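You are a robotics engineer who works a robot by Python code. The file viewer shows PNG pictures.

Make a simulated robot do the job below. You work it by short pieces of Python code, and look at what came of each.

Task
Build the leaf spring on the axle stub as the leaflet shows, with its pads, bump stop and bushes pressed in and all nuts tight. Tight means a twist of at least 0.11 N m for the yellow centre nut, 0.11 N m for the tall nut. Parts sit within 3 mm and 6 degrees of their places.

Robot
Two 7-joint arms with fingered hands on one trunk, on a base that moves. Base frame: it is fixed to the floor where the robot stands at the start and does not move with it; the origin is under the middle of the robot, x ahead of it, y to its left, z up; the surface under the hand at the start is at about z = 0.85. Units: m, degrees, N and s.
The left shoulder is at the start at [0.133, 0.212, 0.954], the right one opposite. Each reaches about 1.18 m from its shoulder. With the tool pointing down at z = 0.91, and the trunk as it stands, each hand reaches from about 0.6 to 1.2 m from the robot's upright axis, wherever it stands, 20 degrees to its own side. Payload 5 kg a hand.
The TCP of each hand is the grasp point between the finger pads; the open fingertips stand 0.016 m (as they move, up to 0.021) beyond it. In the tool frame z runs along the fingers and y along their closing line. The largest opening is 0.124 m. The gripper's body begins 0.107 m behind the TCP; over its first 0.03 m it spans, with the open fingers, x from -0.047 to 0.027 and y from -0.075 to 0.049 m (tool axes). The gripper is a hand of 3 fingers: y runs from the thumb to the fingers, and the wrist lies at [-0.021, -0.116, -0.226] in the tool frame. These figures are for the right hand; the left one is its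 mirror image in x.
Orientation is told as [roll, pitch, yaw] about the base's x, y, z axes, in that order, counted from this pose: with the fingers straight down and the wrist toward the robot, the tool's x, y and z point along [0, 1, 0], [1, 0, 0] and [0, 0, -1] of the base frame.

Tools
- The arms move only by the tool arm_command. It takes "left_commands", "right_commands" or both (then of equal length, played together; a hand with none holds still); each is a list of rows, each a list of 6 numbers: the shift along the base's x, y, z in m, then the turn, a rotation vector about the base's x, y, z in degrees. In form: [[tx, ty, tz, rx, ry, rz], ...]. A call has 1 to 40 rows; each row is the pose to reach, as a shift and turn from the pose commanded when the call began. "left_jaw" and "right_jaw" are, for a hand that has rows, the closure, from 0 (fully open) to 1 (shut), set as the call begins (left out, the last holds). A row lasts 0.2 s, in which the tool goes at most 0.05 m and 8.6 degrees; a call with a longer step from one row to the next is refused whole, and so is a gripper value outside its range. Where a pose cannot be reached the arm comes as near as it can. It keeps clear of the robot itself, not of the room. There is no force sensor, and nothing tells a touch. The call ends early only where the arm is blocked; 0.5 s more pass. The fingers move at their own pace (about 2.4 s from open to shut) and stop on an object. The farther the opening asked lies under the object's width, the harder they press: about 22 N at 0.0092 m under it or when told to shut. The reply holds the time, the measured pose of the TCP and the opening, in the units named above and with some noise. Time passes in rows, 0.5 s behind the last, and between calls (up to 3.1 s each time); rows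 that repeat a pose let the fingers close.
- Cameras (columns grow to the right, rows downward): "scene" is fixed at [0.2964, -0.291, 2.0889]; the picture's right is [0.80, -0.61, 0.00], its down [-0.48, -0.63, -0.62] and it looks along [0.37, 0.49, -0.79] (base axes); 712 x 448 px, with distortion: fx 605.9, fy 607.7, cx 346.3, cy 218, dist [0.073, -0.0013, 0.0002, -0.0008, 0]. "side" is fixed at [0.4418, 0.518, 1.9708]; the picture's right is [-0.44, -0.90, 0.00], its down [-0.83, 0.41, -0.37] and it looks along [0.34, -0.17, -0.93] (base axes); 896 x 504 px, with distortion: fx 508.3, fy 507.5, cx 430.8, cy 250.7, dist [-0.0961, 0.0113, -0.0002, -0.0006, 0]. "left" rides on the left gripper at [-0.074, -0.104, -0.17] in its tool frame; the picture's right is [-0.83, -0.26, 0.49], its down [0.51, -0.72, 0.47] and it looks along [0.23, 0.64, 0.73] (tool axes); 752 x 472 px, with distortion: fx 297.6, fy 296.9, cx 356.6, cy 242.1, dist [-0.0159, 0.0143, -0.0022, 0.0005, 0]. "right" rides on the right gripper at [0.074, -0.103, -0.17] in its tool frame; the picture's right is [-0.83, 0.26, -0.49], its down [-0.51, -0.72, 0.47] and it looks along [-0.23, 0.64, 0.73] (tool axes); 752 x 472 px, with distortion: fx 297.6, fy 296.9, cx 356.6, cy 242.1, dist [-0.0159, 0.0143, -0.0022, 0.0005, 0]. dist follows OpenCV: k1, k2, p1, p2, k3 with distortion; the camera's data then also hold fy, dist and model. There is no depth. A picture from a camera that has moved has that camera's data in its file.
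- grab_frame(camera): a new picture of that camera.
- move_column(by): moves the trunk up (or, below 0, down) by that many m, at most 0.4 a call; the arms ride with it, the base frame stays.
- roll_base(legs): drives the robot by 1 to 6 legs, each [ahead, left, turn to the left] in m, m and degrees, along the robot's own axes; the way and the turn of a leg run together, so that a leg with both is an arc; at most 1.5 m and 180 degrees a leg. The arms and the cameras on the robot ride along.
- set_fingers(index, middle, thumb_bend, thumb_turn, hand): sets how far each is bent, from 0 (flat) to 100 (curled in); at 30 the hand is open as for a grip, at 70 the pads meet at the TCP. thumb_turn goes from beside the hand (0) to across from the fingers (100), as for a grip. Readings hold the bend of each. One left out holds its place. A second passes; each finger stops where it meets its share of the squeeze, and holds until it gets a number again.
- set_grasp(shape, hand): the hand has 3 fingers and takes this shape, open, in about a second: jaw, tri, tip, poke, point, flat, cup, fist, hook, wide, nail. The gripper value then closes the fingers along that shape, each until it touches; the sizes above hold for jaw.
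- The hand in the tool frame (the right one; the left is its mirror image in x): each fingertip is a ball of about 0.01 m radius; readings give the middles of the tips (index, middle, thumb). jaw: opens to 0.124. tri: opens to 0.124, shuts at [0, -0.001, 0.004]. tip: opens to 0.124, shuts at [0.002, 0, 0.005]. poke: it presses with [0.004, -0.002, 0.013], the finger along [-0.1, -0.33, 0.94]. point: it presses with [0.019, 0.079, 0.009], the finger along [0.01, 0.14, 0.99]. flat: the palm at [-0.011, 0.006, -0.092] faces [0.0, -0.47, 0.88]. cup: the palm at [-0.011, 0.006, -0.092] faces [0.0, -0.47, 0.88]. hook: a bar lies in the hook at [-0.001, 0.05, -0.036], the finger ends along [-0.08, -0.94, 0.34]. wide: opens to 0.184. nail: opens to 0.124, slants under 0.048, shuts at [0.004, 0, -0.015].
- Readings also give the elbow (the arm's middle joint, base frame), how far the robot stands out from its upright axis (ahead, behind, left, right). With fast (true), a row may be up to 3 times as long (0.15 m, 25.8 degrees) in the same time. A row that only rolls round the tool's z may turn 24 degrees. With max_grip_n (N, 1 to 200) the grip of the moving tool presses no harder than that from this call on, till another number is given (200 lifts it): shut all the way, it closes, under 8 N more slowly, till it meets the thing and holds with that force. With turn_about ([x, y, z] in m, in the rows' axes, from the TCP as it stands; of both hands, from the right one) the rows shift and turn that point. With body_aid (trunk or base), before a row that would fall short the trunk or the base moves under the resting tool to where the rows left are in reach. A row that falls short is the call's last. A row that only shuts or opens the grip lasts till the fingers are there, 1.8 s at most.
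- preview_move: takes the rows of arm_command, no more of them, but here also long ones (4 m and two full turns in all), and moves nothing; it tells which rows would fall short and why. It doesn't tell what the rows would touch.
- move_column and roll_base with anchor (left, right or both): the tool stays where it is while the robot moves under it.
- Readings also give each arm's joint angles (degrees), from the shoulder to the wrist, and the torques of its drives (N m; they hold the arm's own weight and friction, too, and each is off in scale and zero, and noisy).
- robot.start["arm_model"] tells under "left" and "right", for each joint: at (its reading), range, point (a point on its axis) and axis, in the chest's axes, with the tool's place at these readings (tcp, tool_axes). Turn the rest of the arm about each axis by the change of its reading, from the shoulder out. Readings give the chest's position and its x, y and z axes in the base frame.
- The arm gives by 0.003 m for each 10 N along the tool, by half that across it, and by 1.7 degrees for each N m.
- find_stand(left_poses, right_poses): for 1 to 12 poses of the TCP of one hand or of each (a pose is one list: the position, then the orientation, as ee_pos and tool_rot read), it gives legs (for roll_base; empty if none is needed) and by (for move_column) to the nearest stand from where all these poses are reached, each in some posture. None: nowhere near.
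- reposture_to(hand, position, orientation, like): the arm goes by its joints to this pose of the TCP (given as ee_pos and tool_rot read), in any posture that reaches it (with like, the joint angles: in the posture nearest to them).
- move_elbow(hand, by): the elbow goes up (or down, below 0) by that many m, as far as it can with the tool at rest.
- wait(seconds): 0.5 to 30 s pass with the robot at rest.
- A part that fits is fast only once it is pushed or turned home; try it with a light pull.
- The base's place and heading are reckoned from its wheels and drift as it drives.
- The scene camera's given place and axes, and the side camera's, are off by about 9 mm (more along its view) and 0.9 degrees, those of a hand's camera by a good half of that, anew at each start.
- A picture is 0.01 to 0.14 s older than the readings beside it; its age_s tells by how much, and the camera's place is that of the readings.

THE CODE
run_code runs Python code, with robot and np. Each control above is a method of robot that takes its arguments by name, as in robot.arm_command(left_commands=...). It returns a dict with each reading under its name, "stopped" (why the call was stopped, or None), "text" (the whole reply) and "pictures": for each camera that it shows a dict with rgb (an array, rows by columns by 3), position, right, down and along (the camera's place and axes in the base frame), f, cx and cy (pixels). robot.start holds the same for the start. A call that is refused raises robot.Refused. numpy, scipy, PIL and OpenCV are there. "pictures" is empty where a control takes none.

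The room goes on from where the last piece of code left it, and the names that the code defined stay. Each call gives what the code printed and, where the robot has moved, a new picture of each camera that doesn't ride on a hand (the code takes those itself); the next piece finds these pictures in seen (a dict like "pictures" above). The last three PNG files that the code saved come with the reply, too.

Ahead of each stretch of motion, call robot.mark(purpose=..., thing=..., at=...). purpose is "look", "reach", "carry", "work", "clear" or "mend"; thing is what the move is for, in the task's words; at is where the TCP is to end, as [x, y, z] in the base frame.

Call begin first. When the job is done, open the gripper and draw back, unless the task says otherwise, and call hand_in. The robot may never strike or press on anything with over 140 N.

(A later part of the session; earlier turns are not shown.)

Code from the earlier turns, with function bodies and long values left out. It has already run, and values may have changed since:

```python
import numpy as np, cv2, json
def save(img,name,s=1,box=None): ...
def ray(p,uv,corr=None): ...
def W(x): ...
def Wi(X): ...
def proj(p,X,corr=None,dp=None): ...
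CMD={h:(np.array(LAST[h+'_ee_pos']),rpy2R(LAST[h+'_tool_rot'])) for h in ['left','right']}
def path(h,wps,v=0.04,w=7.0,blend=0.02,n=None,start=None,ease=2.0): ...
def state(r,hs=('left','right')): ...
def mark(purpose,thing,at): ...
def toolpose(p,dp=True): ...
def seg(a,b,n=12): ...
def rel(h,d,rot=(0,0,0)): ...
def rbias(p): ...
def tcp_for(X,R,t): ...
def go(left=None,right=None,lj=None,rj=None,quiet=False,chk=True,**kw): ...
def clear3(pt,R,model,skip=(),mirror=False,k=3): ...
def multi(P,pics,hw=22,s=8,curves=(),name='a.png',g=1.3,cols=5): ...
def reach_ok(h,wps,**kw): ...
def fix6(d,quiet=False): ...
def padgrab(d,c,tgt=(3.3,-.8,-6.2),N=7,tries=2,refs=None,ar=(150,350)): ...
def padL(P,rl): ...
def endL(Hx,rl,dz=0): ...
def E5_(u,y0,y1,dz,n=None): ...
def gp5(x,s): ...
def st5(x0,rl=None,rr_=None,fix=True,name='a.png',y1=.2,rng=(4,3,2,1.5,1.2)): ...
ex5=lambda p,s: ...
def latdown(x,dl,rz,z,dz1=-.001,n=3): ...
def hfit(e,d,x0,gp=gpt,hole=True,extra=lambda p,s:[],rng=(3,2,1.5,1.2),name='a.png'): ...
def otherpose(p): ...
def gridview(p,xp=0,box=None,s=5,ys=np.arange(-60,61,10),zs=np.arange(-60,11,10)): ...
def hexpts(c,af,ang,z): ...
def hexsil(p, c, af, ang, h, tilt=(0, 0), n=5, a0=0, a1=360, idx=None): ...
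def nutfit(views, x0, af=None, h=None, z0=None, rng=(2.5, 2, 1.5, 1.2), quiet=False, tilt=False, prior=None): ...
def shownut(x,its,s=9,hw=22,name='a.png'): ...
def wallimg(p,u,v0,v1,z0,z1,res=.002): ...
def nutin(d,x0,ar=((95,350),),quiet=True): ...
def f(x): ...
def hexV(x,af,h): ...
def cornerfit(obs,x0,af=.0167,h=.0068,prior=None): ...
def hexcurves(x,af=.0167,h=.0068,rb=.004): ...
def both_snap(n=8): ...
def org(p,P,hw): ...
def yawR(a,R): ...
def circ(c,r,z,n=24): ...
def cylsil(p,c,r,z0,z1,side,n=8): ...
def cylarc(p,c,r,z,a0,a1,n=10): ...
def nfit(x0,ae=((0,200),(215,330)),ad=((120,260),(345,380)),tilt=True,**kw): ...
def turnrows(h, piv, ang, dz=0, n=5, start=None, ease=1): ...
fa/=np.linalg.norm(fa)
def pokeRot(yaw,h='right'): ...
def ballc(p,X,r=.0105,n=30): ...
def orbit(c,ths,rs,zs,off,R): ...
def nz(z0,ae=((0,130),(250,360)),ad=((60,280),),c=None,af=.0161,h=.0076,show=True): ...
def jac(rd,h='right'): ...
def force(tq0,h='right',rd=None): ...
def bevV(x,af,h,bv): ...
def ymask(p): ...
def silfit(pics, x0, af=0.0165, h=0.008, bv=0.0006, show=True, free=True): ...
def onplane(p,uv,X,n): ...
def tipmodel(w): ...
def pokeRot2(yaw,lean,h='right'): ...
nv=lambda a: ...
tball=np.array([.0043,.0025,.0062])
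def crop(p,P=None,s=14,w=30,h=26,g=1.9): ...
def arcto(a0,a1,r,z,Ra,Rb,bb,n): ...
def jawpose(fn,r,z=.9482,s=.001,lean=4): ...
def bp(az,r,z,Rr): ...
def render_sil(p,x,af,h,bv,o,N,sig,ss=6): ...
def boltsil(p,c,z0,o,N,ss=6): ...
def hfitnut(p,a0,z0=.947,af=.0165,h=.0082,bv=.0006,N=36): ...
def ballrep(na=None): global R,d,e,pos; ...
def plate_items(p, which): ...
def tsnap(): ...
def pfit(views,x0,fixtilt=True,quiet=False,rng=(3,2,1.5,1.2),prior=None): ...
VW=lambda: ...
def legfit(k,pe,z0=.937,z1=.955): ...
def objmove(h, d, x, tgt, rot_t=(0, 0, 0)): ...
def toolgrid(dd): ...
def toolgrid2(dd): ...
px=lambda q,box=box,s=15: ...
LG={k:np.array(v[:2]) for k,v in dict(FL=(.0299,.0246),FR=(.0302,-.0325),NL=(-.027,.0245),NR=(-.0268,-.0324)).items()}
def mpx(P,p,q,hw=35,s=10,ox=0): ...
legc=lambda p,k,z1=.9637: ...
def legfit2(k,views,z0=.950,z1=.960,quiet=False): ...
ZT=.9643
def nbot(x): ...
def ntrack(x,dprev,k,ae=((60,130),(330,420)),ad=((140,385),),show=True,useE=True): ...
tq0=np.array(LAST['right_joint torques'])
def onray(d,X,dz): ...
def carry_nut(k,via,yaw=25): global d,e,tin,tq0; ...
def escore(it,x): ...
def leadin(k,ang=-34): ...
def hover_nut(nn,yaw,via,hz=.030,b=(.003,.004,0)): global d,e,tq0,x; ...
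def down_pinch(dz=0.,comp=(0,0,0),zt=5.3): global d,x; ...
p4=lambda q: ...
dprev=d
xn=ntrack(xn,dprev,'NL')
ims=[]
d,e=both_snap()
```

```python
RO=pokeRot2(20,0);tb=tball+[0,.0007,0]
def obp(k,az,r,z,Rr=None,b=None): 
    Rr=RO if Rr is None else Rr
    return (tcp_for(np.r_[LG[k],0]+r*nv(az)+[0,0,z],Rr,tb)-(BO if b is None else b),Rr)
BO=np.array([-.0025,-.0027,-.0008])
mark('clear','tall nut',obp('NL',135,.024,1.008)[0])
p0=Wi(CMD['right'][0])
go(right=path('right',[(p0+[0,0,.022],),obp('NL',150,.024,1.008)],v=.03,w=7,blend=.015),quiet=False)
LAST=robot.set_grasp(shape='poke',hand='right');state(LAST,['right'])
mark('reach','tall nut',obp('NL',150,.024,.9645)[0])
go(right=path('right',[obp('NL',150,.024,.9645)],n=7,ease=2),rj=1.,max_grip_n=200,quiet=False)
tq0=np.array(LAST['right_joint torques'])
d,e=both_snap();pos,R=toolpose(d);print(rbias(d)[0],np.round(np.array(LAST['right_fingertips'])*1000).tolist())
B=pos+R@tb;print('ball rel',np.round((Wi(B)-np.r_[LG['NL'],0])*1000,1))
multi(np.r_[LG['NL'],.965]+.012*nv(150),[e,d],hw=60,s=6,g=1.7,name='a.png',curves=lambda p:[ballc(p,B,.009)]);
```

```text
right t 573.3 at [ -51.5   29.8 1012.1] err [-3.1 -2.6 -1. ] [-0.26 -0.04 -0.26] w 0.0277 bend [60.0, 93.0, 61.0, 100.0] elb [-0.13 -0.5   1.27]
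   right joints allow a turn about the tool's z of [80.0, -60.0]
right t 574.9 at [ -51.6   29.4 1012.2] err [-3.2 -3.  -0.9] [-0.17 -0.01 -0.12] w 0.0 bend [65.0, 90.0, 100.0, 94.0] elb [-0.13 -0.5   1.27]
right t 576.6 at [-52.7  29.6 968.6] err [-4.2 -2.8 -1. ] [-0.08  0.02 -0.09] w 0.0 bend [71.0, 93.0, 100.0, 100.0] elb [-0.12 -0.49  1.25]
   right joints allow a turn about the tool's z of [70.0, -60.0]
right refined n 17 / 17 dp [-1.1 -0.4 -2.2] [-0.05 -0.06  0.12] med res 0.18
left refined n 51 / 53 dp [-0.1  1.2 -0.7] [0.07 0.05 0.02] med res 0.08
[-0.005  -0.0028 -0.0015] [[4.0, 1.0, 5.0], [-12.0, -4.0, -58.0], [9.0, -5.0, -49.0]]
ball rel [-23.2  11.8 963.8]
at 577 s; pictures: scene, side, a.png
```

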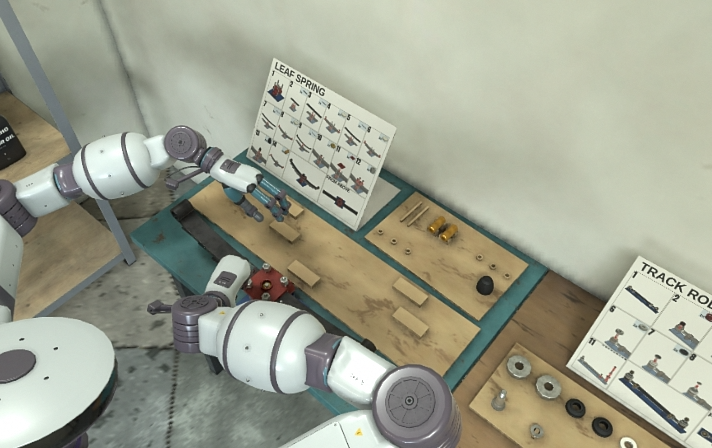

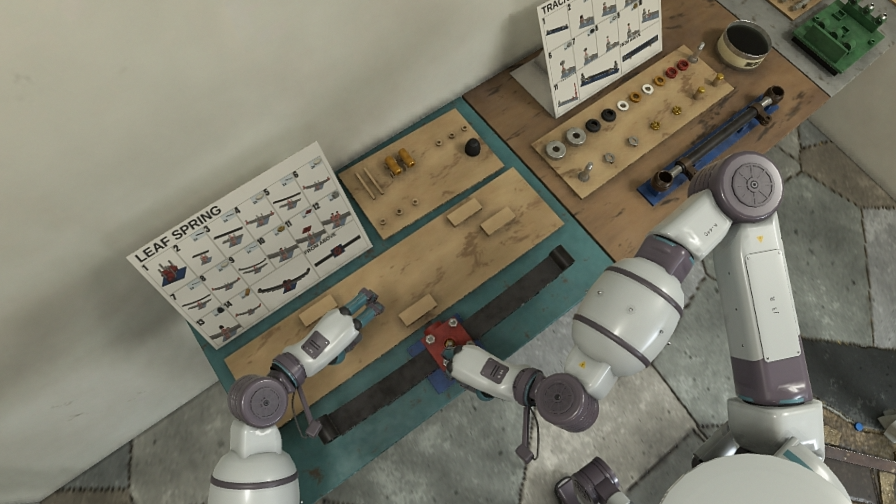

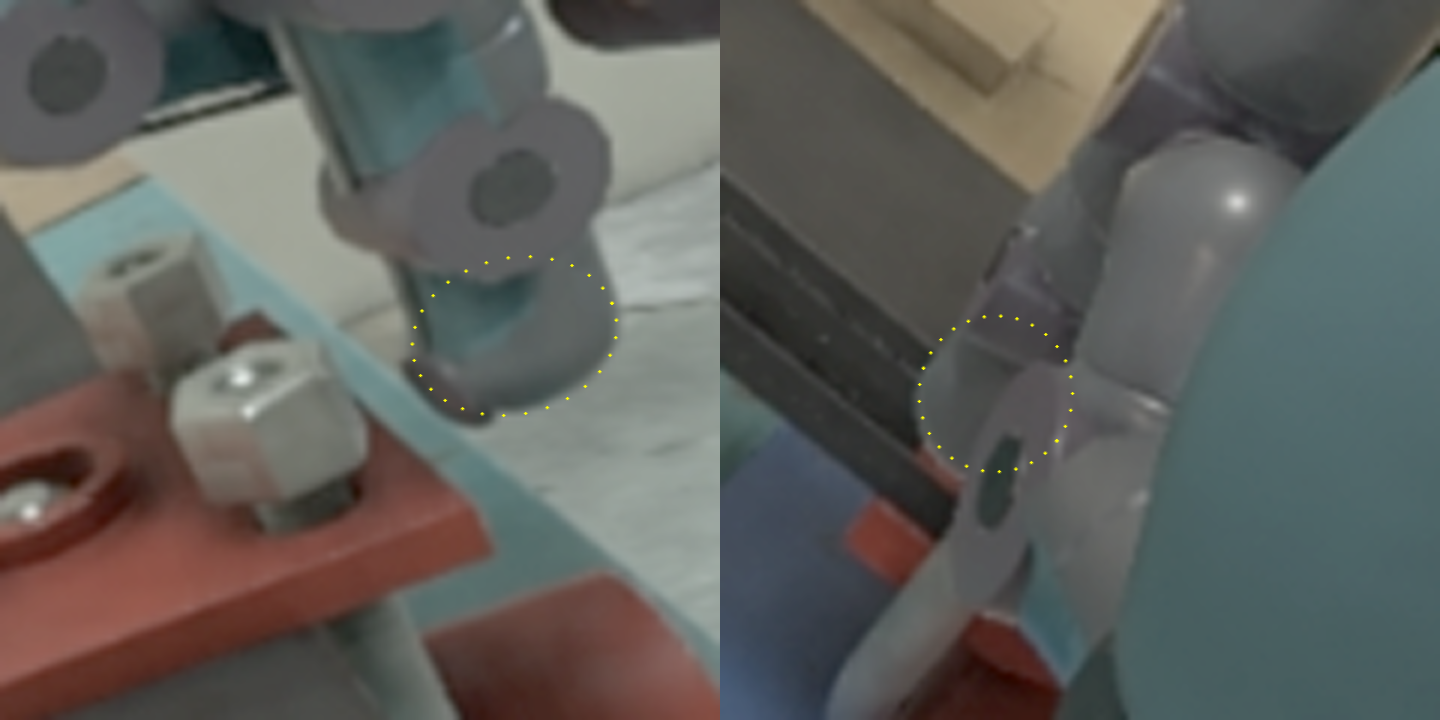

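```python
def nmeas(k,z0,views=None,show=True,name='a.png',dzs=(0,-.002,-.004,-.006),angs=range(0,60,10),h=.0128):
    views=views or [(e,(0,360))];c=LG[k];best=[]
    for a0 in angs:
      for dz in dzs:
        x,it=nutfit(views,np.r_[c,z0+dz,a0,.0164,h],af=.0164,h=h,rng=(2,1.5,1.5,1.2),quiet=True,prior=lambda x:[(x[0]-c[0])/.0002,(x[1]-c[1])/.0001])
        it2=list(it)
        for p,*_ in views:   # inner edges of the top face and the vertical edges that face the camera
            o,_=ray(p,np.array([p['cx'],p['cy']]));az=np.degrees(np.arctan2(*(Wi(o)[:2]-c)[::-1]))
            for i in range(6):
                f=lambda x,i,j:(lambda V:seg(V[i]+.2*(V[j]-V[i]),V[i]+.8*(V[j]-V[i]),5))(hexV(np.r_[x[:4],0,0],x[4],x[5]))
                if abs((x[3]+30+60*i-az+180)%360-180)<55: it2.append((p,lambda x,i=i,f=f:f(x,i,i+6)))
        best.append((escore(it2,x),x))
    best.sort(key=lambda a:-a[0]);x=best[0][1]
    print(k,'top',np.round(x[:3]*1000,1),'ang',round(x[3]%60,1),[(round(q[0],2),round(q[1][2]*1000,1),round(q[1][3]%60)) for q in best[1:6]])
    im=multi([*c,x[2]-h/2],[v[0] for v in views],hw=26,s=12,g=1.5,curves=hexcurves(np.r_[x[:4],0,0],.0164,h,.0045)[:2],name=name if show else None)
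    return x,im
x,im0=nmeas('NL',.967,dzs=(0,-.002))
BO=np.array([-.0032,-.0028,-.0013])
def spin(k,a0,a1,r0,r1,z0,z1,n=39,rin=3,rout=0):
    t=np.arange(1,n+1)/n;ths=a0+(a1-a0)*t;rs=np.r_[np.linspace(r0,r1,rin+1)[1:],np.full(n-rin,r1)]
    if rout: rs[-rout:]=np.linspace(r1,.024,rout+1)[1:]
    return [(W(obp(k,a,r,z)[0]),RO) for a,r,z in zip(ths,rs,z0+(z1-z0)*t)]
mark('work','tall nut',obp('NL',180,.014,.9625)[0])
go(right=spin('NL',150,-900,.024,.0138,.9638,.9625),quiet=False);print(force(tq0),np.round(np.array(LAST['right_fingertips'][0])*1000))
d,e=both_snap();pos,R=toolpose(d);print('ball rel',np.round((Wi(pos+R@tb)-np.r_[LG['NL'],0])*1000,1))
x,im1=nmeas('NL',.966,views=[(e,(20,290))]);save(np.hstack([im0,im1]),'a.png')
```

```text
NL top [-26.8  23.9 967.2] ang 36.9 [(1.36, np.float64(967.2), 37), (1.36, np.float64(967.1), 37), (1.35, np.float64(967.2), 37), (1.32, np.float64(966.3), 35), (1.31, np.float64(966.3), 34)]
right t 584.9 at [-42.9  16.7 968.2] err [-2.2 -3.8  0.1] [-0.2   0.09 -0.02] w 0.0 bend [72.0, 93.0, 100.0, 100.0] elb [-0.13 -0.51  1.24]
   right joints allow a turn about the tool's z of [80.0, -60.0]
[2.7 0.  2. ] [ 5. -2.  4.]
right refined n 15 / 15 dp [ 0.   0.6 -2.2] [-0.18 -0.07  0.14] med res 0.17
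left refined n 48 / 50 dp [-0.   1.4 -0.8] [0.06 0.06 0.02] med res 0.09
ball rel [-14.5   0.1 961.9]
NL top [-26.4  23.9 964.1] ang 36.0 [(1.54, np.float64(964.0), 36), (1.49, np.float64(964.0), 31), (1.49, np.float64(964.0), 31), (1.49, np.float64(964.0), 31), (1.48, np.float64(964.0), 30)]
at 585 s; pictures: scene, side, a.png
```

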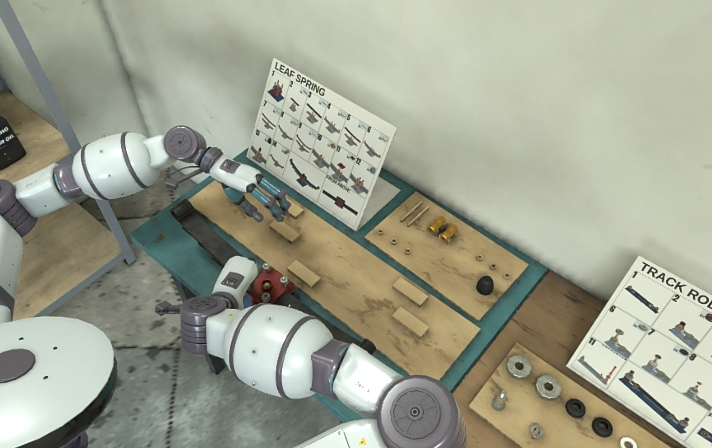

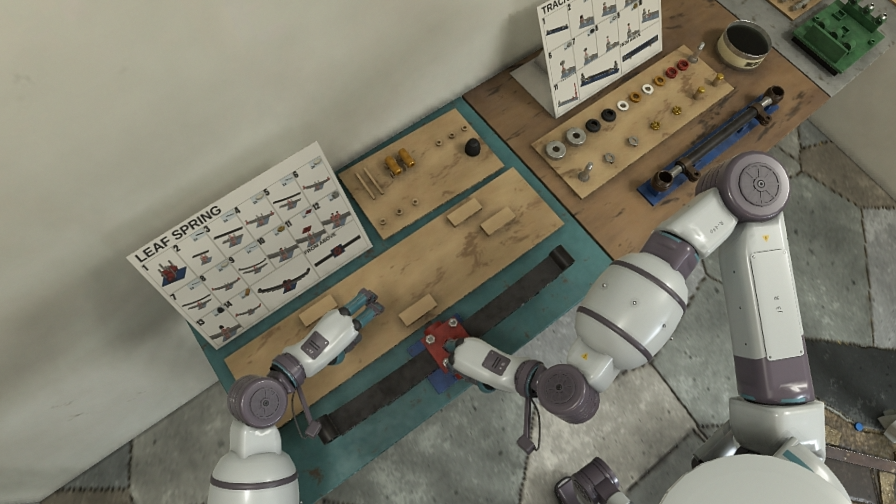

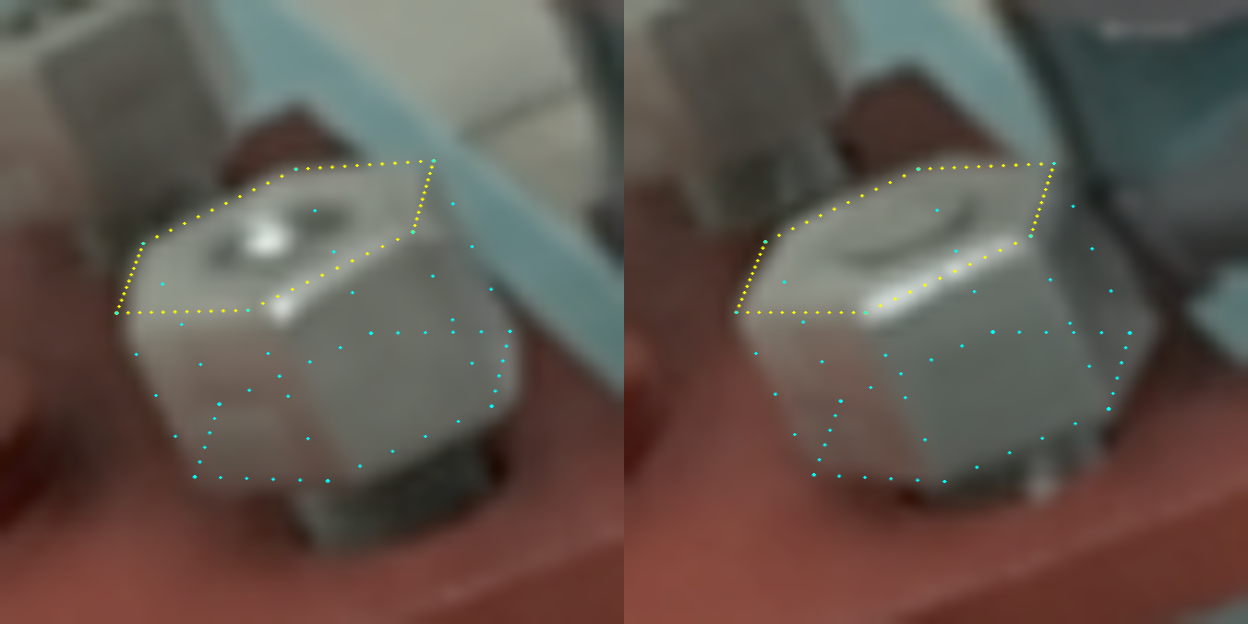

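```python
go(right=spin('NL',180,-900,.0138,.0138,.963,.9625,n=40),quiet=False);print(force(tq0),np.round(np.array(LAST['right_fingertips'][0])*1000))
d,e=both_snap();pos,R=toolpose(d);print('ball rel',np.round((Wi(pos+R@tb)-np.r_[LG['NL'],0])*1000,1))
x,im1=nmeas('NL',.963,views=[(e,(20,290))],h=.0132)
```

```text
right t 593.4 at [-44.7  17.4 967.4] err [-4.  -3.1 -0.7] [-0.17 -0.01 -0.02] w 0.0 bend [71.0, 93.0, 100.0, 100.0] elb [-0.13 -0.5   1.24]
   right joints allow a turn about the tool's z of [80.0, -60.0]
[ 2.7  1.3 -0.2] [ 5. -1.  2.]
right refined n 15 / 15 dp [-1.5 -0.3 -2. ] [-0.13 -0.03  0.07] med res 0.16
left refined n 51 / 53 dp [-0.1  1.2 -0.6] [0.08 0.06 0.03] med res 0.07
ball rel [-15.9   0.5 962.1]
NL top [-26.7  23.9 962. ] ang 51.1 [(1.34, np.float64(962.0), 48), (1.33, np.float64(962.0), 48), (1.33, np.float64(962.0), 48), (1.33, np.float64(961.9), 57), (1.33, np.float64(961.4), 53)]
at 593 s; pictures: scene, side, a.png
```

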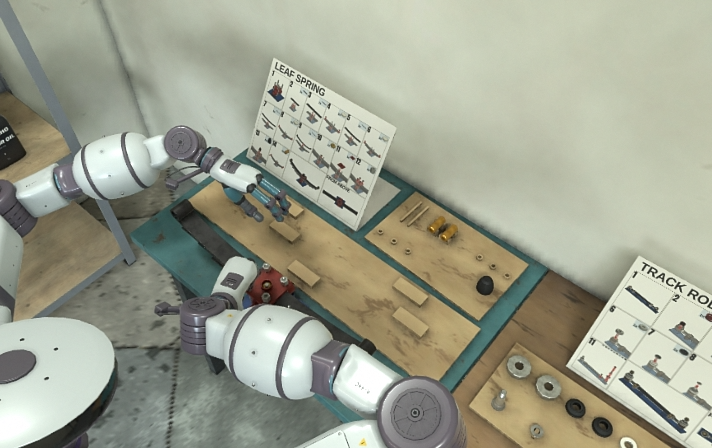

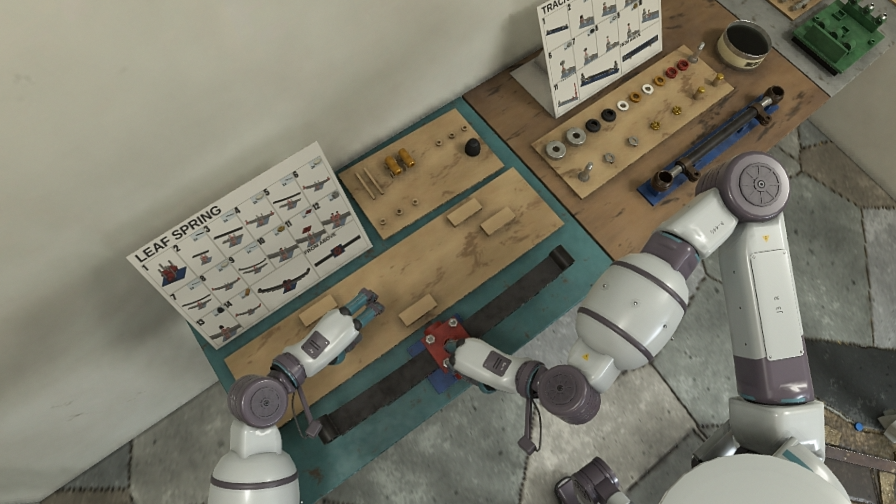

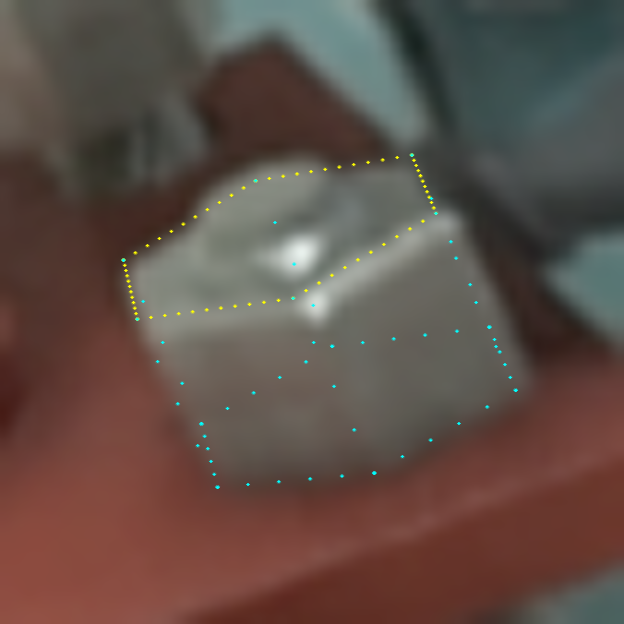

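```python
EP=e
go(right=spin('NL',180,-540,.0138,.0134,.9628,.9625,n=28),quiet=False);print(force(tq0),np.round(np.array(LAST['right_fingertips'][0])*1000))
d,e=both_snap();pos,R=toolpose(d);print('ball rel',np.round((Wi(pos+R@tb)-np.r_[LG['NL'],0])*1000,1))
cv=lambda a:hexcurves(np.r_[LG['NL'],.9469+.013,a,0,0],.0164,.013,.0045)[:2]
multi(np.r_[LG['NL'],.955],[EP,e],hw=26,s=13,g=1.5,name='a.png');
x,im1=nmeas('NL',.961,views=[(e,(20,200))],h=.013,dzs=(0,-.001),name='b.png')
```

```text
right t 599.5 at [-45.6  18.  967.2] err [-5.3 -2.4 -0.9] [-0.17 -0.01  0.08] w 0.0 bend [71.0, 93.0, 100.0, 100.0] elb [-0.13 -0.5   1.24]
   right joints allow a turn about the tool's z of [70.0, -60.0]
[ 0.8 -0.3  0.9] [ 5. -1.  2.]
right refined n 15 / 15 dp [-0.6  1.2 -2.1] [-0.12 -0.04  0.09] med res 0.17
left refined n 48 / 50 dp [ 0.1  1.5 -1. ] [0.05 0.05 0.01] med res 0.08
ball rel [-15.6   0.9 961.9]
NL top [-26.9  23.9 961.2] ang 38.4 [(1.12, np.float64(961.2), 38), (1.12, np.float64(961.2), 38), (1.11, np.float64(961.2), 37), (1.1, np.float64(961.2), 37), (1.09, np.float64(961.3), 36)]
at 599 s; pictures: scene, side, a.png, b.png
```

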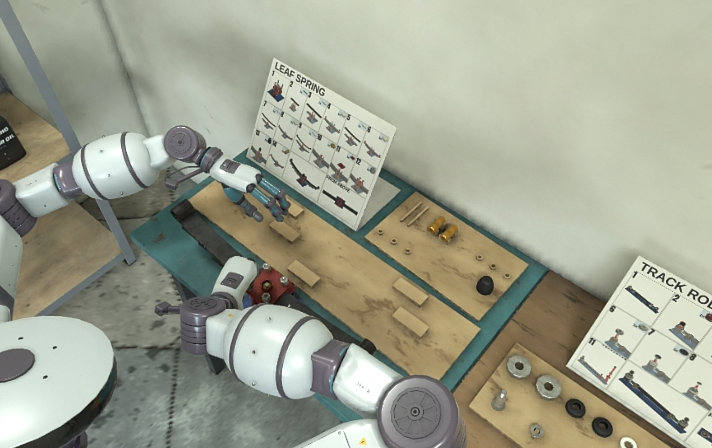

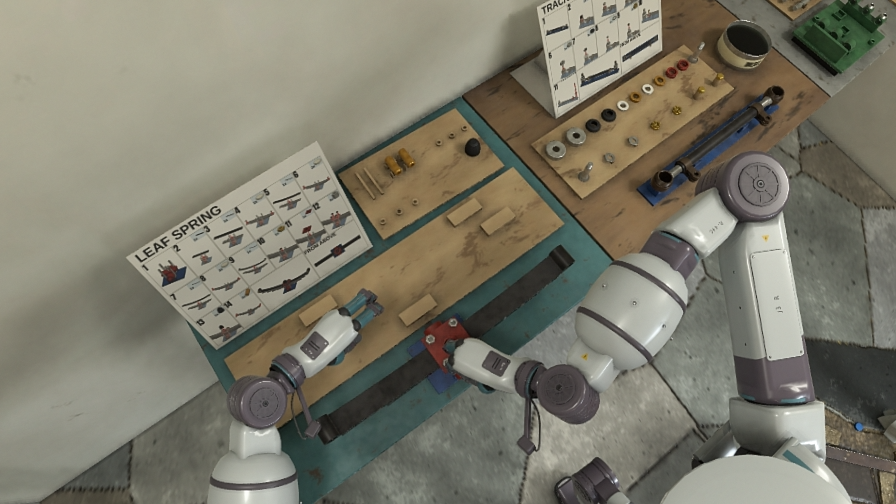

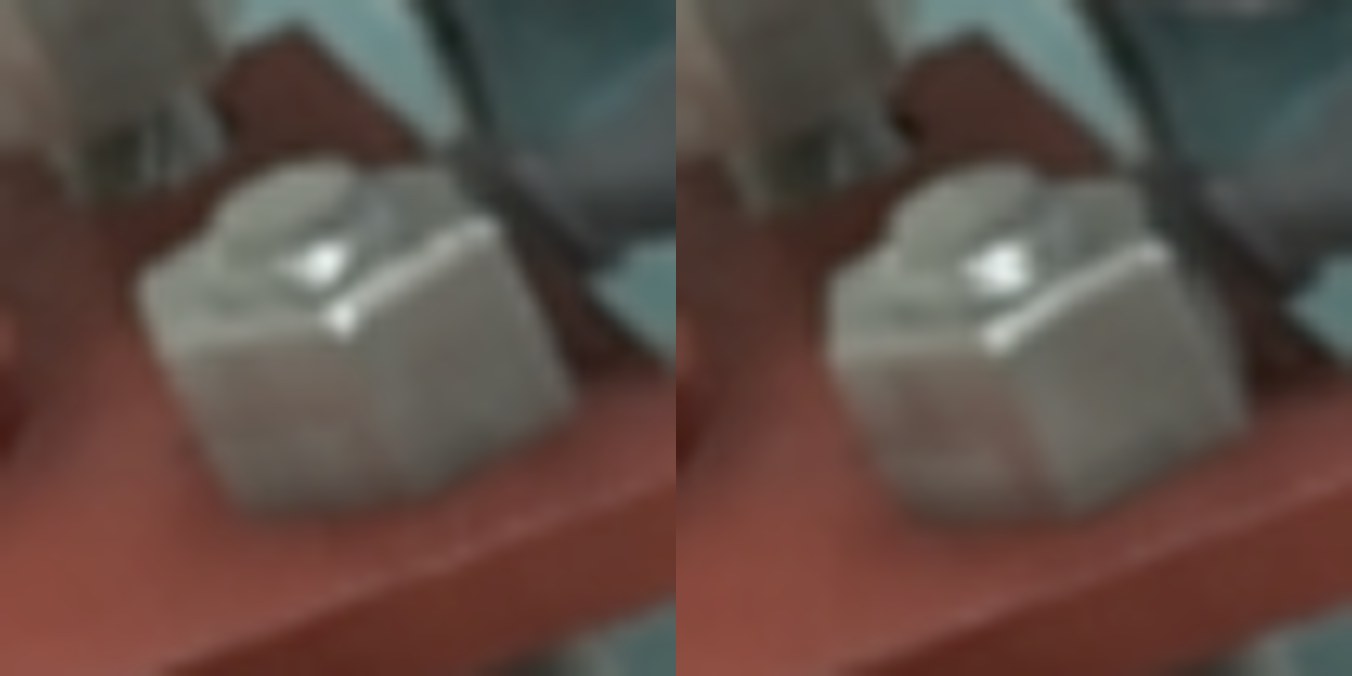

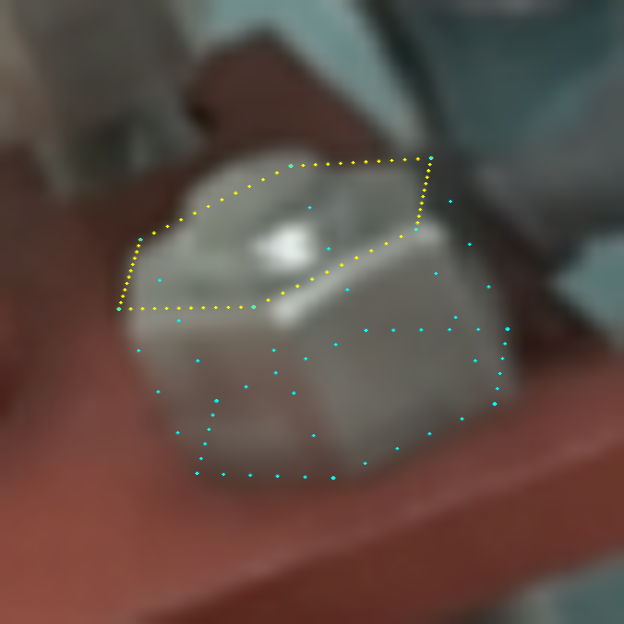

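```python
E60=e
def transfer(k0,a0,k1,a1,z=.9638):
    rows=[obp(k0,a,r,z) for a,r in zip(np.linspace(a0,a1,4)[1:],(.018,.022,.0235))] if abs(a0-a1)>20 else [obp(k0,a1-12,.021,z)]
    p=obp(k1,a1+15,.023,z)[0];q=rows[-1][0]
    rows+=[(q+(p-q)*t,RO) for t in(.25,.55,.82,1)]
    return [(W(a),b) for a,b in rows]
def look(k,z0,ar=(20,200)):
    global d,e
    print(force(tq0),np.round(np.array(LAST['right_fingertips'][0])*1000))
    d,e=both_snap();pos,R=toolpose(d);print('ball rel',np.round((Wi(pos+R@tb)-np.r_[LG[k],0])*1000,1))
    return multi(np.r_[LG[k],.955],[e],hw=24,s=13,g=1.5,name=None,curves=[legc(e,k,ZT)])
mark('reach','tall nut',obp('FL',90,.014,.9638)[0])
go(right=transfer('NL',180,'FL',90),quiet=False)
i0=look('FL',.967)
mark('work','tall nut',obp('FL',0,.014,.9625)[0])
go(right=spin('FL',105,-975,.023,.0138,.9638,.963,n=40),quiet=False)
go(right=spin('FL',105,-975+15-120+120,.0138,.0138,.963,.9625,n=40),quiet=False)
i1=look('FL',.962);save(np.hstack([i0,i1]),'a.png')
```

```text
right t 601.2 at [ 22.4  39.7 967.6] err [-1.7 -3.2 -1.8] [-0.08  0.02  0.01] w 0.0 bend [71.0, 93.0, 100.0, 100.0] elb [-0.12 -0.49  1.24]
   right joints allow a turn about the tool's z of [90.0, -60.0]
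[-2.9 -1.2  3.6] [4. 1. 4.]
right refined n 31 / 31 dp [-0.6 -1.4 -2.5] [-0.18 -0.1   0.04] med res 0.18
left refined n 52 / 54 dp [ 0.2  1.1 -0.6] [0.07 0.07 0.02] med res 0.06
ball rel [ -6.8  20.4 962.7]
right t 609.7 at [ 21.5  33.7 967.3] err [-5.  -0.3 -1.3] [-0.02  0.14  0.24] w 0.0 bend [71.0, 93.0, 100.0, 100.0] elb [-0.12 -0.5   1.23]
   right joints allow a turn about the tool's z of [90.0, -60.0]
right t 618.2 at [ 16.8  29.9 968.9] err [-6.3 -2.7  0.8] [-0.11  0.12  0.21] w 0.0 bend [72.0, 93.0, 100.0, 100.0] elb [-0.12 -0.5   1.24]
   right joints allow a turn about the tool's z of [90.0, -60.0]
[ 4.8 -3.4  1.7] [ 5. -4.  2.]
right refined n 32 / 32 dp [-1.9 -1.2 -1.5] [-0.29 -0.16  0.12] med res 0.15
left refined n 38 / 40 dp [-0.9  1.9 -1.9] [ 0.01  0.05 -0.07] med res 0.09
ball rel [-10.4  11.7 963.7]
at 618 s; pictures: scene, side, a.png
```

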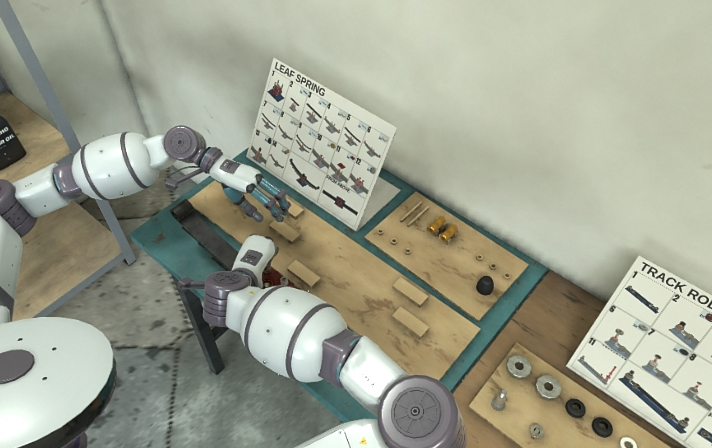

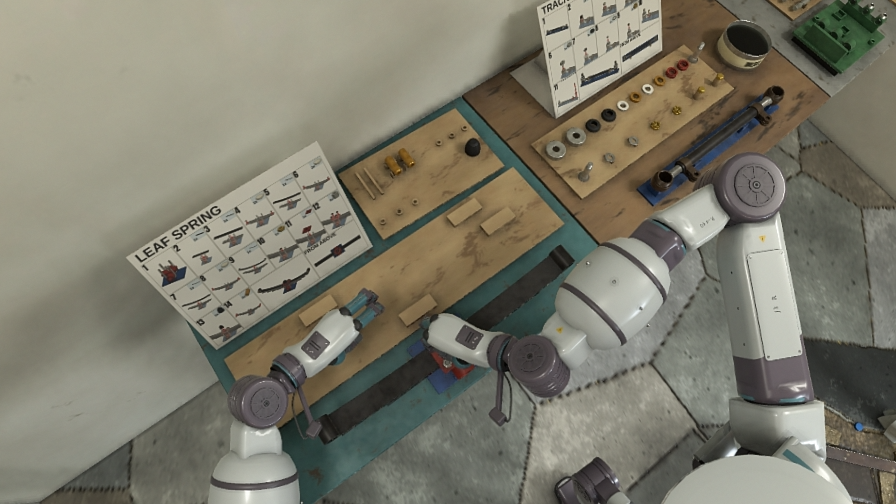

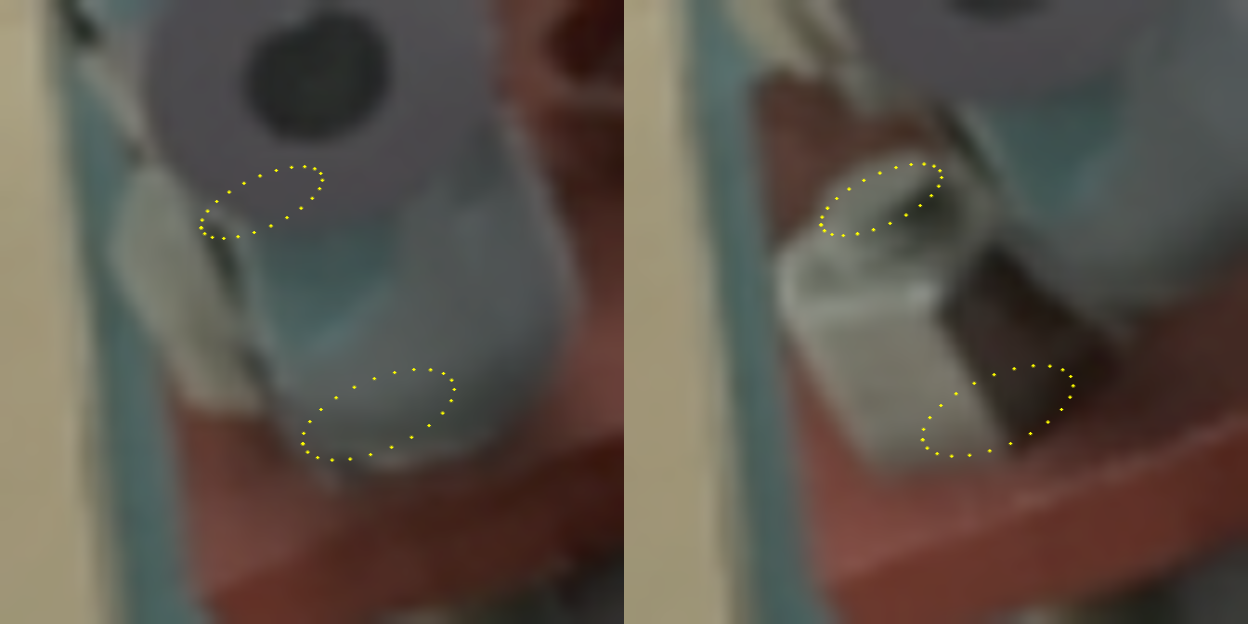

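```python
EP=e
go(right=spin('FL',105,-360,.0138,.0136,.9628,.9625,n=18),quiet=False)
i2=look('FL',.962);save(np.hstack([i1,i2]),'a.png')
x,im1=nmeas('FL',.961,views=[(e,(-30+360,360),(0,130))],h=.013,dzs=(0,-.001),name='b.png')
```

```text
right t 622.3 at [ 38.6  16.7 975.8] err [-5.1 -4.   7.7] [ 0.25 -0.08  0.11] w 0.0 bend [72.0, 93.0, 100.0, 100.0] elb [-0.13 -0.52  1.24]
   right joints allow a turn about the tool's z of [90.0, -50.0]
[-2.9  3.1 -9.9] [ 5. -2.  3.]
right refined n 37 / 37 dp [-0.7 -0.4 -0.6] [-0.12 -0.06  0.17] med res 0.18
left refined n 48 / 50 dp [-0.7  0.6 -0.9] [ 0.01  0.07 -0.01] med res 0.07
ball rel [ 11.8  -2.9 968.5]
FL top [ 30.2  24.1 961.7] ang 19.4 [(0.93, np.float64(962.0), 5), (0.93, np.float64(961.7), 18), (0.9, np.float64(961.3), 23), (0.89, np.float64(962.0), 6), (0.88, np.float64(960.3), 1)]
at 622 s; pictures: scene, side, a.png, b.png
```

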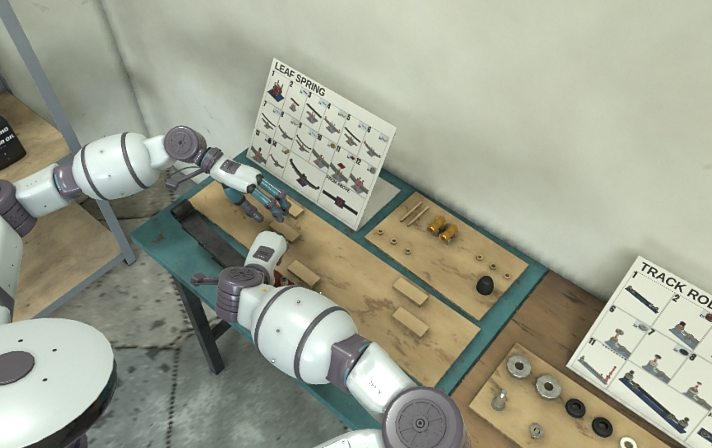

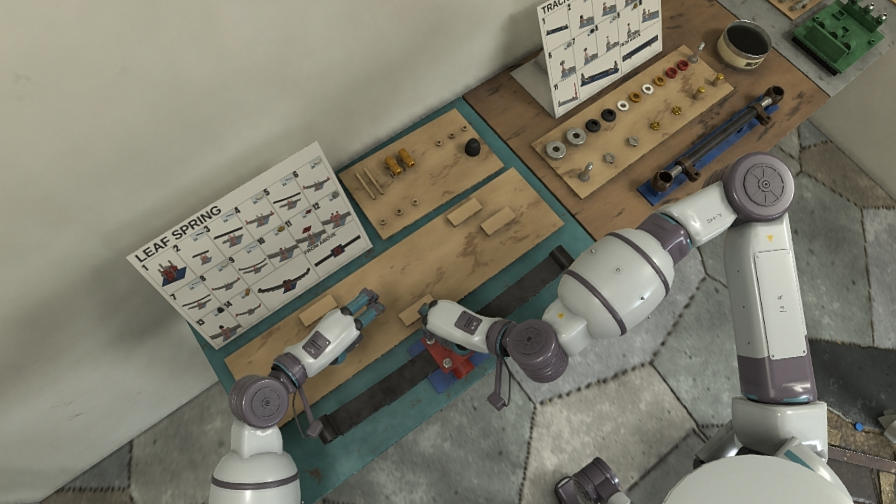

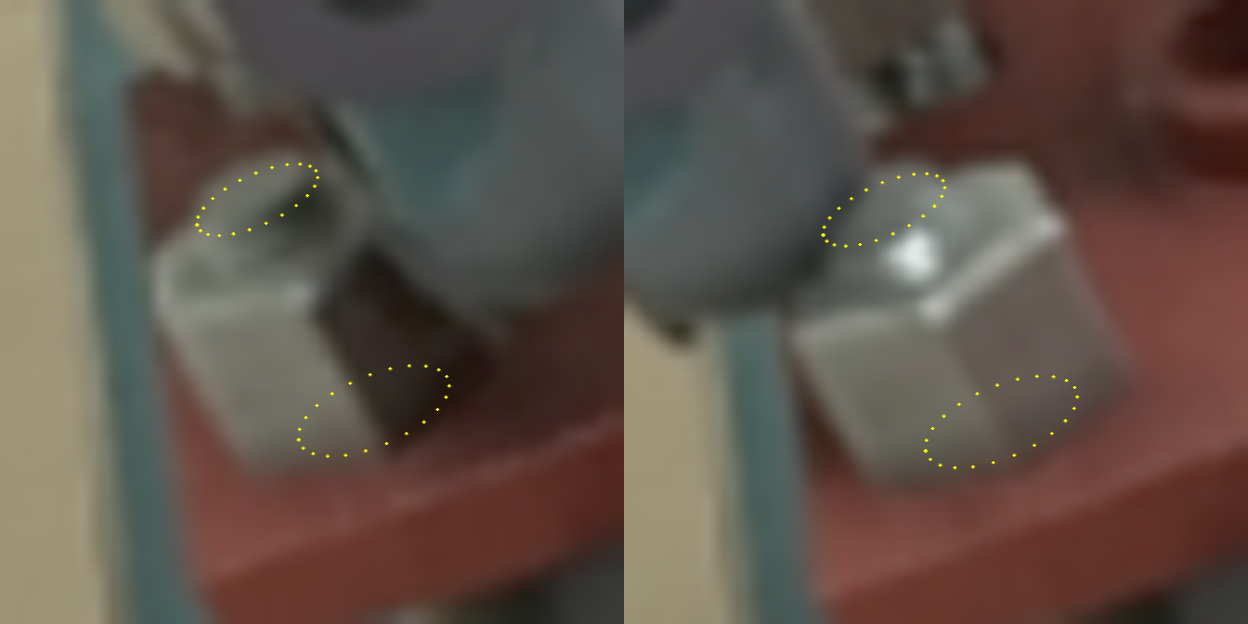

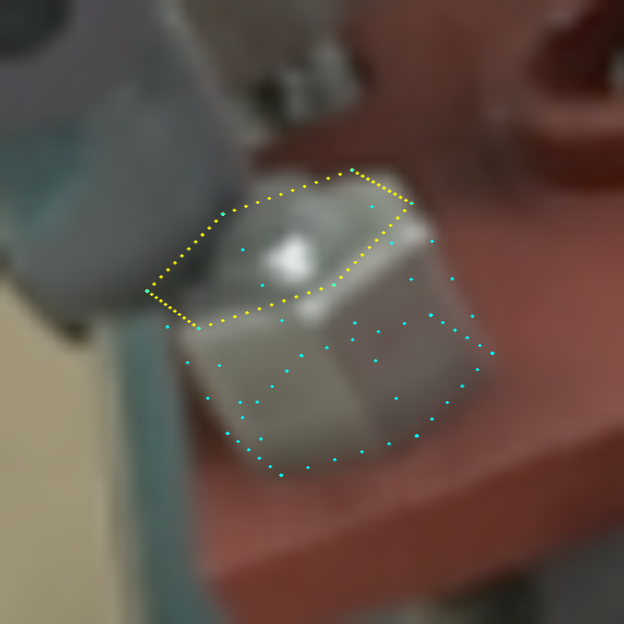

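```python
E61=e
mark('reach','tall nut',obp('FR',15,.023,.9638)[0])
rows=[obp('FL',-4,.019,.966),obp('FL',-12,.0235,.965)];p=obp('FR',15,.0235,.9638)[0];q=rows[-1][0]
rows+=[(q+(p-q)*t,RO) for t in(.25,.55,.82,1)]
go(right=[(W(a),b) for a,b in rows],quiet=False)
i0=look('FR',.967)
mark('work','tall nut',obp('FR',-90,.014,.9625)[0])
go(right=spin('FR',15,-1117.5,.0235,.0138,.9638,.963,n=40),quiet=False)
go(right=spin('FR',-1117.5,-2250,.0138,.0138,.963,.9622,n=40),quiet=False)
i1=look('FR',.962);save(np.hstack([i0,i1]),'a.png')
```

```text
right t 624.1 at [ 51.  -32.5 969.7] err [-2.  -2.5  0.3] [0.01 0.05 0.14] w 0.0 bend [71.0, 93.0, 100.0, 100.0] elb [-0.16 -0.56  1.23]
   right joints allow a turn about the tool's z of [90.0, -50.0]
[-3.  -0.   2.5] [5. 0. 4.]
right refined n 34 / 35 dp [-0.  -1.1 -0.7] [-0.18 -0.    0.17] med res 0.13
left refined n 50 / 50 dp [-1.1  1.9 -1.5] [ 0.06  0.01 -0.05] med res 0.09
ball rel [ 24.    5.5 964.7]
right t 632.5 at [ 39.4 -46.6 967.8] err [-1.8 -2.1 -0.8] [0.01 0.05 0.14] w 0.0 bend [71.0, 93.0, 100.0, 100.0] elb [-0.17 -0.58  1.23]
   right joints allow a turn about the tool's z of [90.0, -50.0]
right t 641.0 at [ 28.1 -53.1 967. ] err [-2.2 -3.2 -0.8] [-0.05 -0.07 -0.09] w 0.0 bend [70.0, 93.0, 100.0, 100.0] elb [-0.18 -0.59  1.22]
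   right joints allow a turn about the tool's z of [90.0, -50.0]
[-6.   3.8  1.6] [4. 2. 4.]
right refined n 17 / 18 dp [-2.2 -0.4 -1.4] [-0.11  0.02  0.02] med res 0.09
left refined n 48 / 49 dp [-1.1  1.9 -1.5] [ 0.06  0.02 -0.06] med res 0.08
ball rel [ -0.9 -15.1 962.5]
at 641 s; pictures: scene, side, a.png
```

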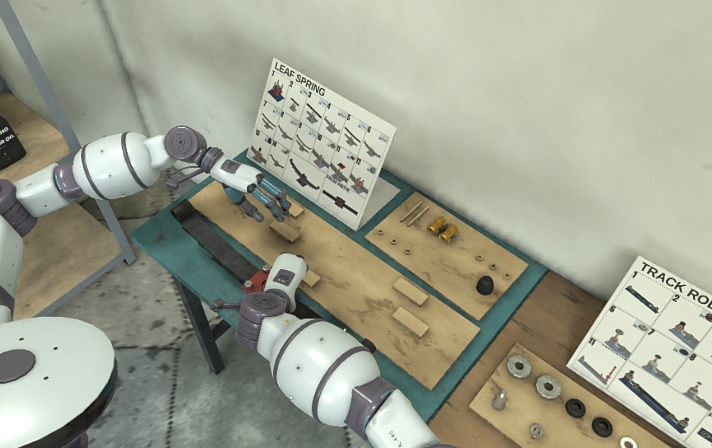

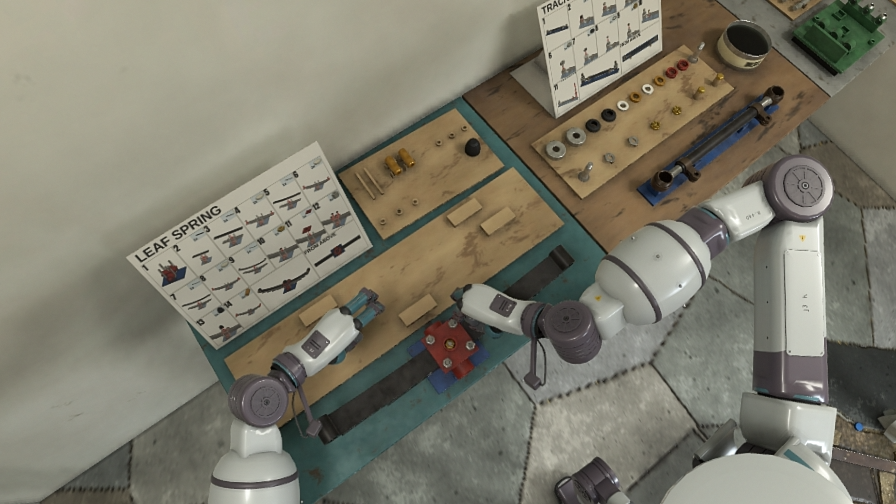

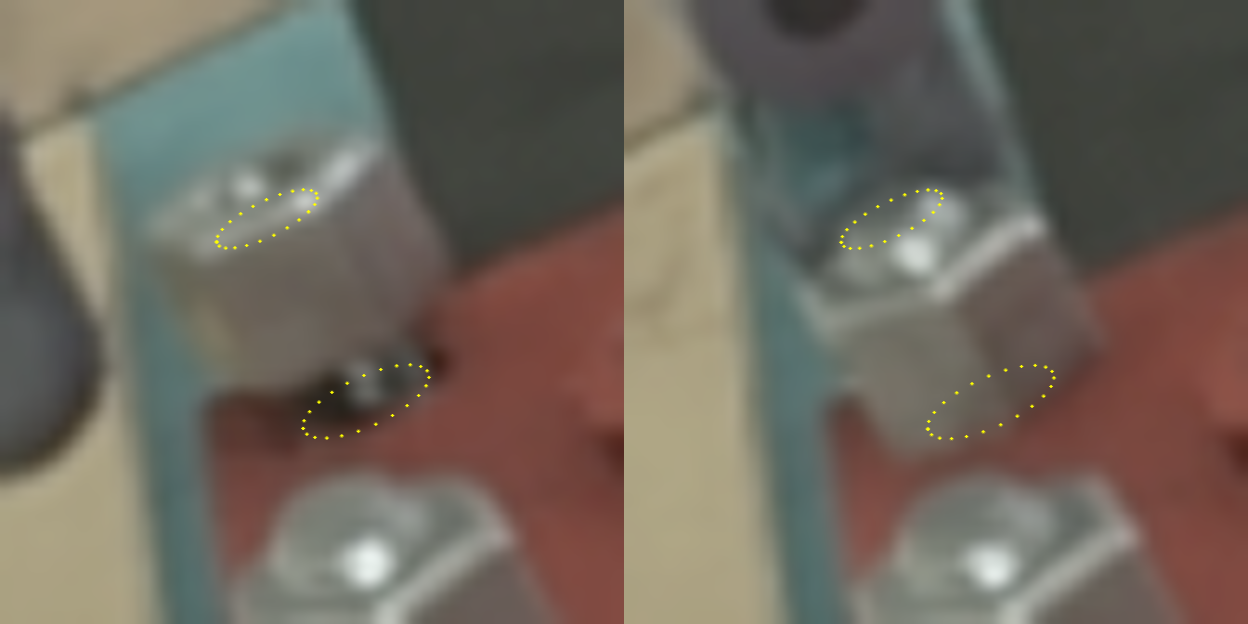

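```python
def ridge(p,k,z,a):
    # brightness of the bevel ridge along the top edges that face the camera
    c=LG[k];V=hexV(np.r_[c,z,a,0,0],.0158,.013);o,_=ray(p,np.array([p['cx'],p['cy']]));az=np.degrees(np.arctan2(*(Wi(o)[:2]-c)[::-1]))
    G=p.setdefault('G_',cv2.GaussianBlur(p['rgb'].astype(np.float32).mean(2),(0,0),.5));s=0
    for i in range(6):
        if abs((a+60+60*i-az+180)%360-180)<62:
            uv=proj(p,seg(V[i],V[(i+1)%6],12));t=uv[-1]-uv[0];n=np.array([t[1],-t[0]])/np.linalg.norm(t)
            I=[cv2.remap(G,(uv+q*n)[:,0:1].astype(np.float32),(uv+q*n)[:,1:2].astype(np.float32),cv2.INTER_CUBIC).mean() for q in(-1.5,0,1.5)]
            s+=(I[1]-max(I[0],I[2])*.5-(I[0]+I[2])*.25)*np.linalg.norm(t)
    return s
def nridge(k,p=None,zs=np.arange(.958,.9635,.0001),show=False):
    p=p or e;A=np.arange(0,60,1.5);S=np.array([[ridge(p,k,z,a) for a in A] for z in zs]);i,j=np.unravel_index(S.argmax(),S.shape)
    print(k,'ridge z',round(zs[i]*1000,1),'ang',A[j],'score',round(S.max()));x=np.r_[LG[k],zs[i],A[j],0,0]
    return multi(np.r_[LG[k],.955],[p],hw=22,s=10,g=1.5,name=None,curves=hexcurves(x,.0158,.013,.0045)[:1])
E62=e
save(np.hstack([nridge(k) for k in('NL','FL','FR')]),'a.png')
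```

```text
NL ridge z 960.8 ang 48.0 score 3
FL ridge z 960.7 ang 6.0 score 2
FR ridge z 960.7 ang 9.0 score 2
at 641 s; pictures: a.png
```

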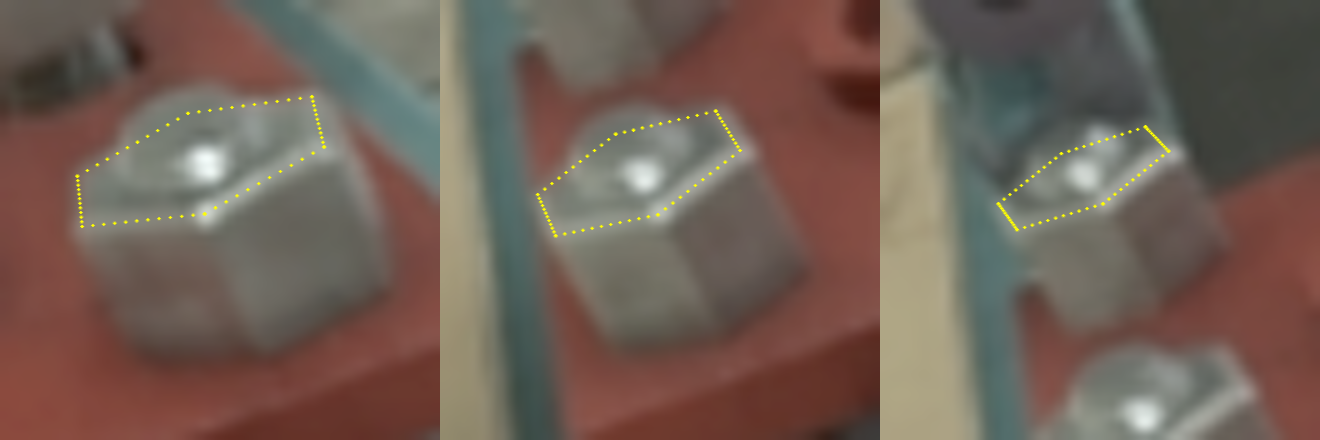

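```python
mark('reach','tall nut',obp('NR',-75,.023,.9638)[0])
go(right=transfer('FR',-90,'NR',-90),quiet=False)
i0=look('NR',.967)
mark('work','tall nut',obp('NR',180,.014,.9625)[0])
go(right=spin('NR',-75,-1207.5,.023,.0138,.9638,.963,n=40),quiet=False)
go(right=spin('NR',-1207.5,-2340,.0138,.0138,.963,.9622,n=40),quiet=False)
i1=look('NR',.962);save(np.hstack([i0,i1]),'a.png')
save(np.hstack([nridge(k) for k in('NL','FL','FR','NR')]),'b.png')
```

```text
right t 642.5 at [-23.9 -60.  969.8] err [-3.1 -1.6  0.4] [-0.05 -0.07  0.01] w 0.0 bend [71.0, 93.0, 100.0, 100.0] elb [-0.19 -0.6   1.22]
   right joints allow a turn about the tool's z of [80.0, -50.0]
[ 0.1  2.8 -2.1] [6. 1. 4.]
right refined n 7 / 7 dp [-1.4 -1.3 -0.6] [-0.03  0.01 -0.04] med res 0.15
left refined n 48 / 50 dp [-0.8  2.  -1.4] [ 0.04  0.02 -0.07] med res 0.07
ball rel [  4.4 -22.7 964.5]
Traceback (most recent call last):
  File "code399", line 5, in <module>
    go(right=spin('NR',-75,-1207.5,.023,.0138,.9638,.963,n=40),quiet=False)
    ~~^^^^^^^^^^^^^^^^^^^^^^^^^^^^^^^^^^^^^^^^^^^^^^^^^^^^^^^^^^^^^^^^^^^^^
  File "code189", line 8, in go
    if 'every row is in reach' not in t: raise RuntimeError(t)
                                         ^^^^^^^^^^^^^^^^^^^^^
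RuntimeError: right hand would fall short: row 2, 3, 4, 15, 16, 17, 27, 28, 29, 40 (row 2: joint 4 at its end (1 is at the shoulder); short by 0.01 m and 0.0 degrees; the last pose is in reach with the trunk moved by 0.05 m; with body_aid the robot looks for a place from which the rows are in reach)
right fingertips at the last pose, as now bent (base frame): [[0.579, 0.351, 0.966], [0.569, 0.318, 1.019], [0.559, 0.338, 1.015]]
at 643 s; pictures: scene, side
```

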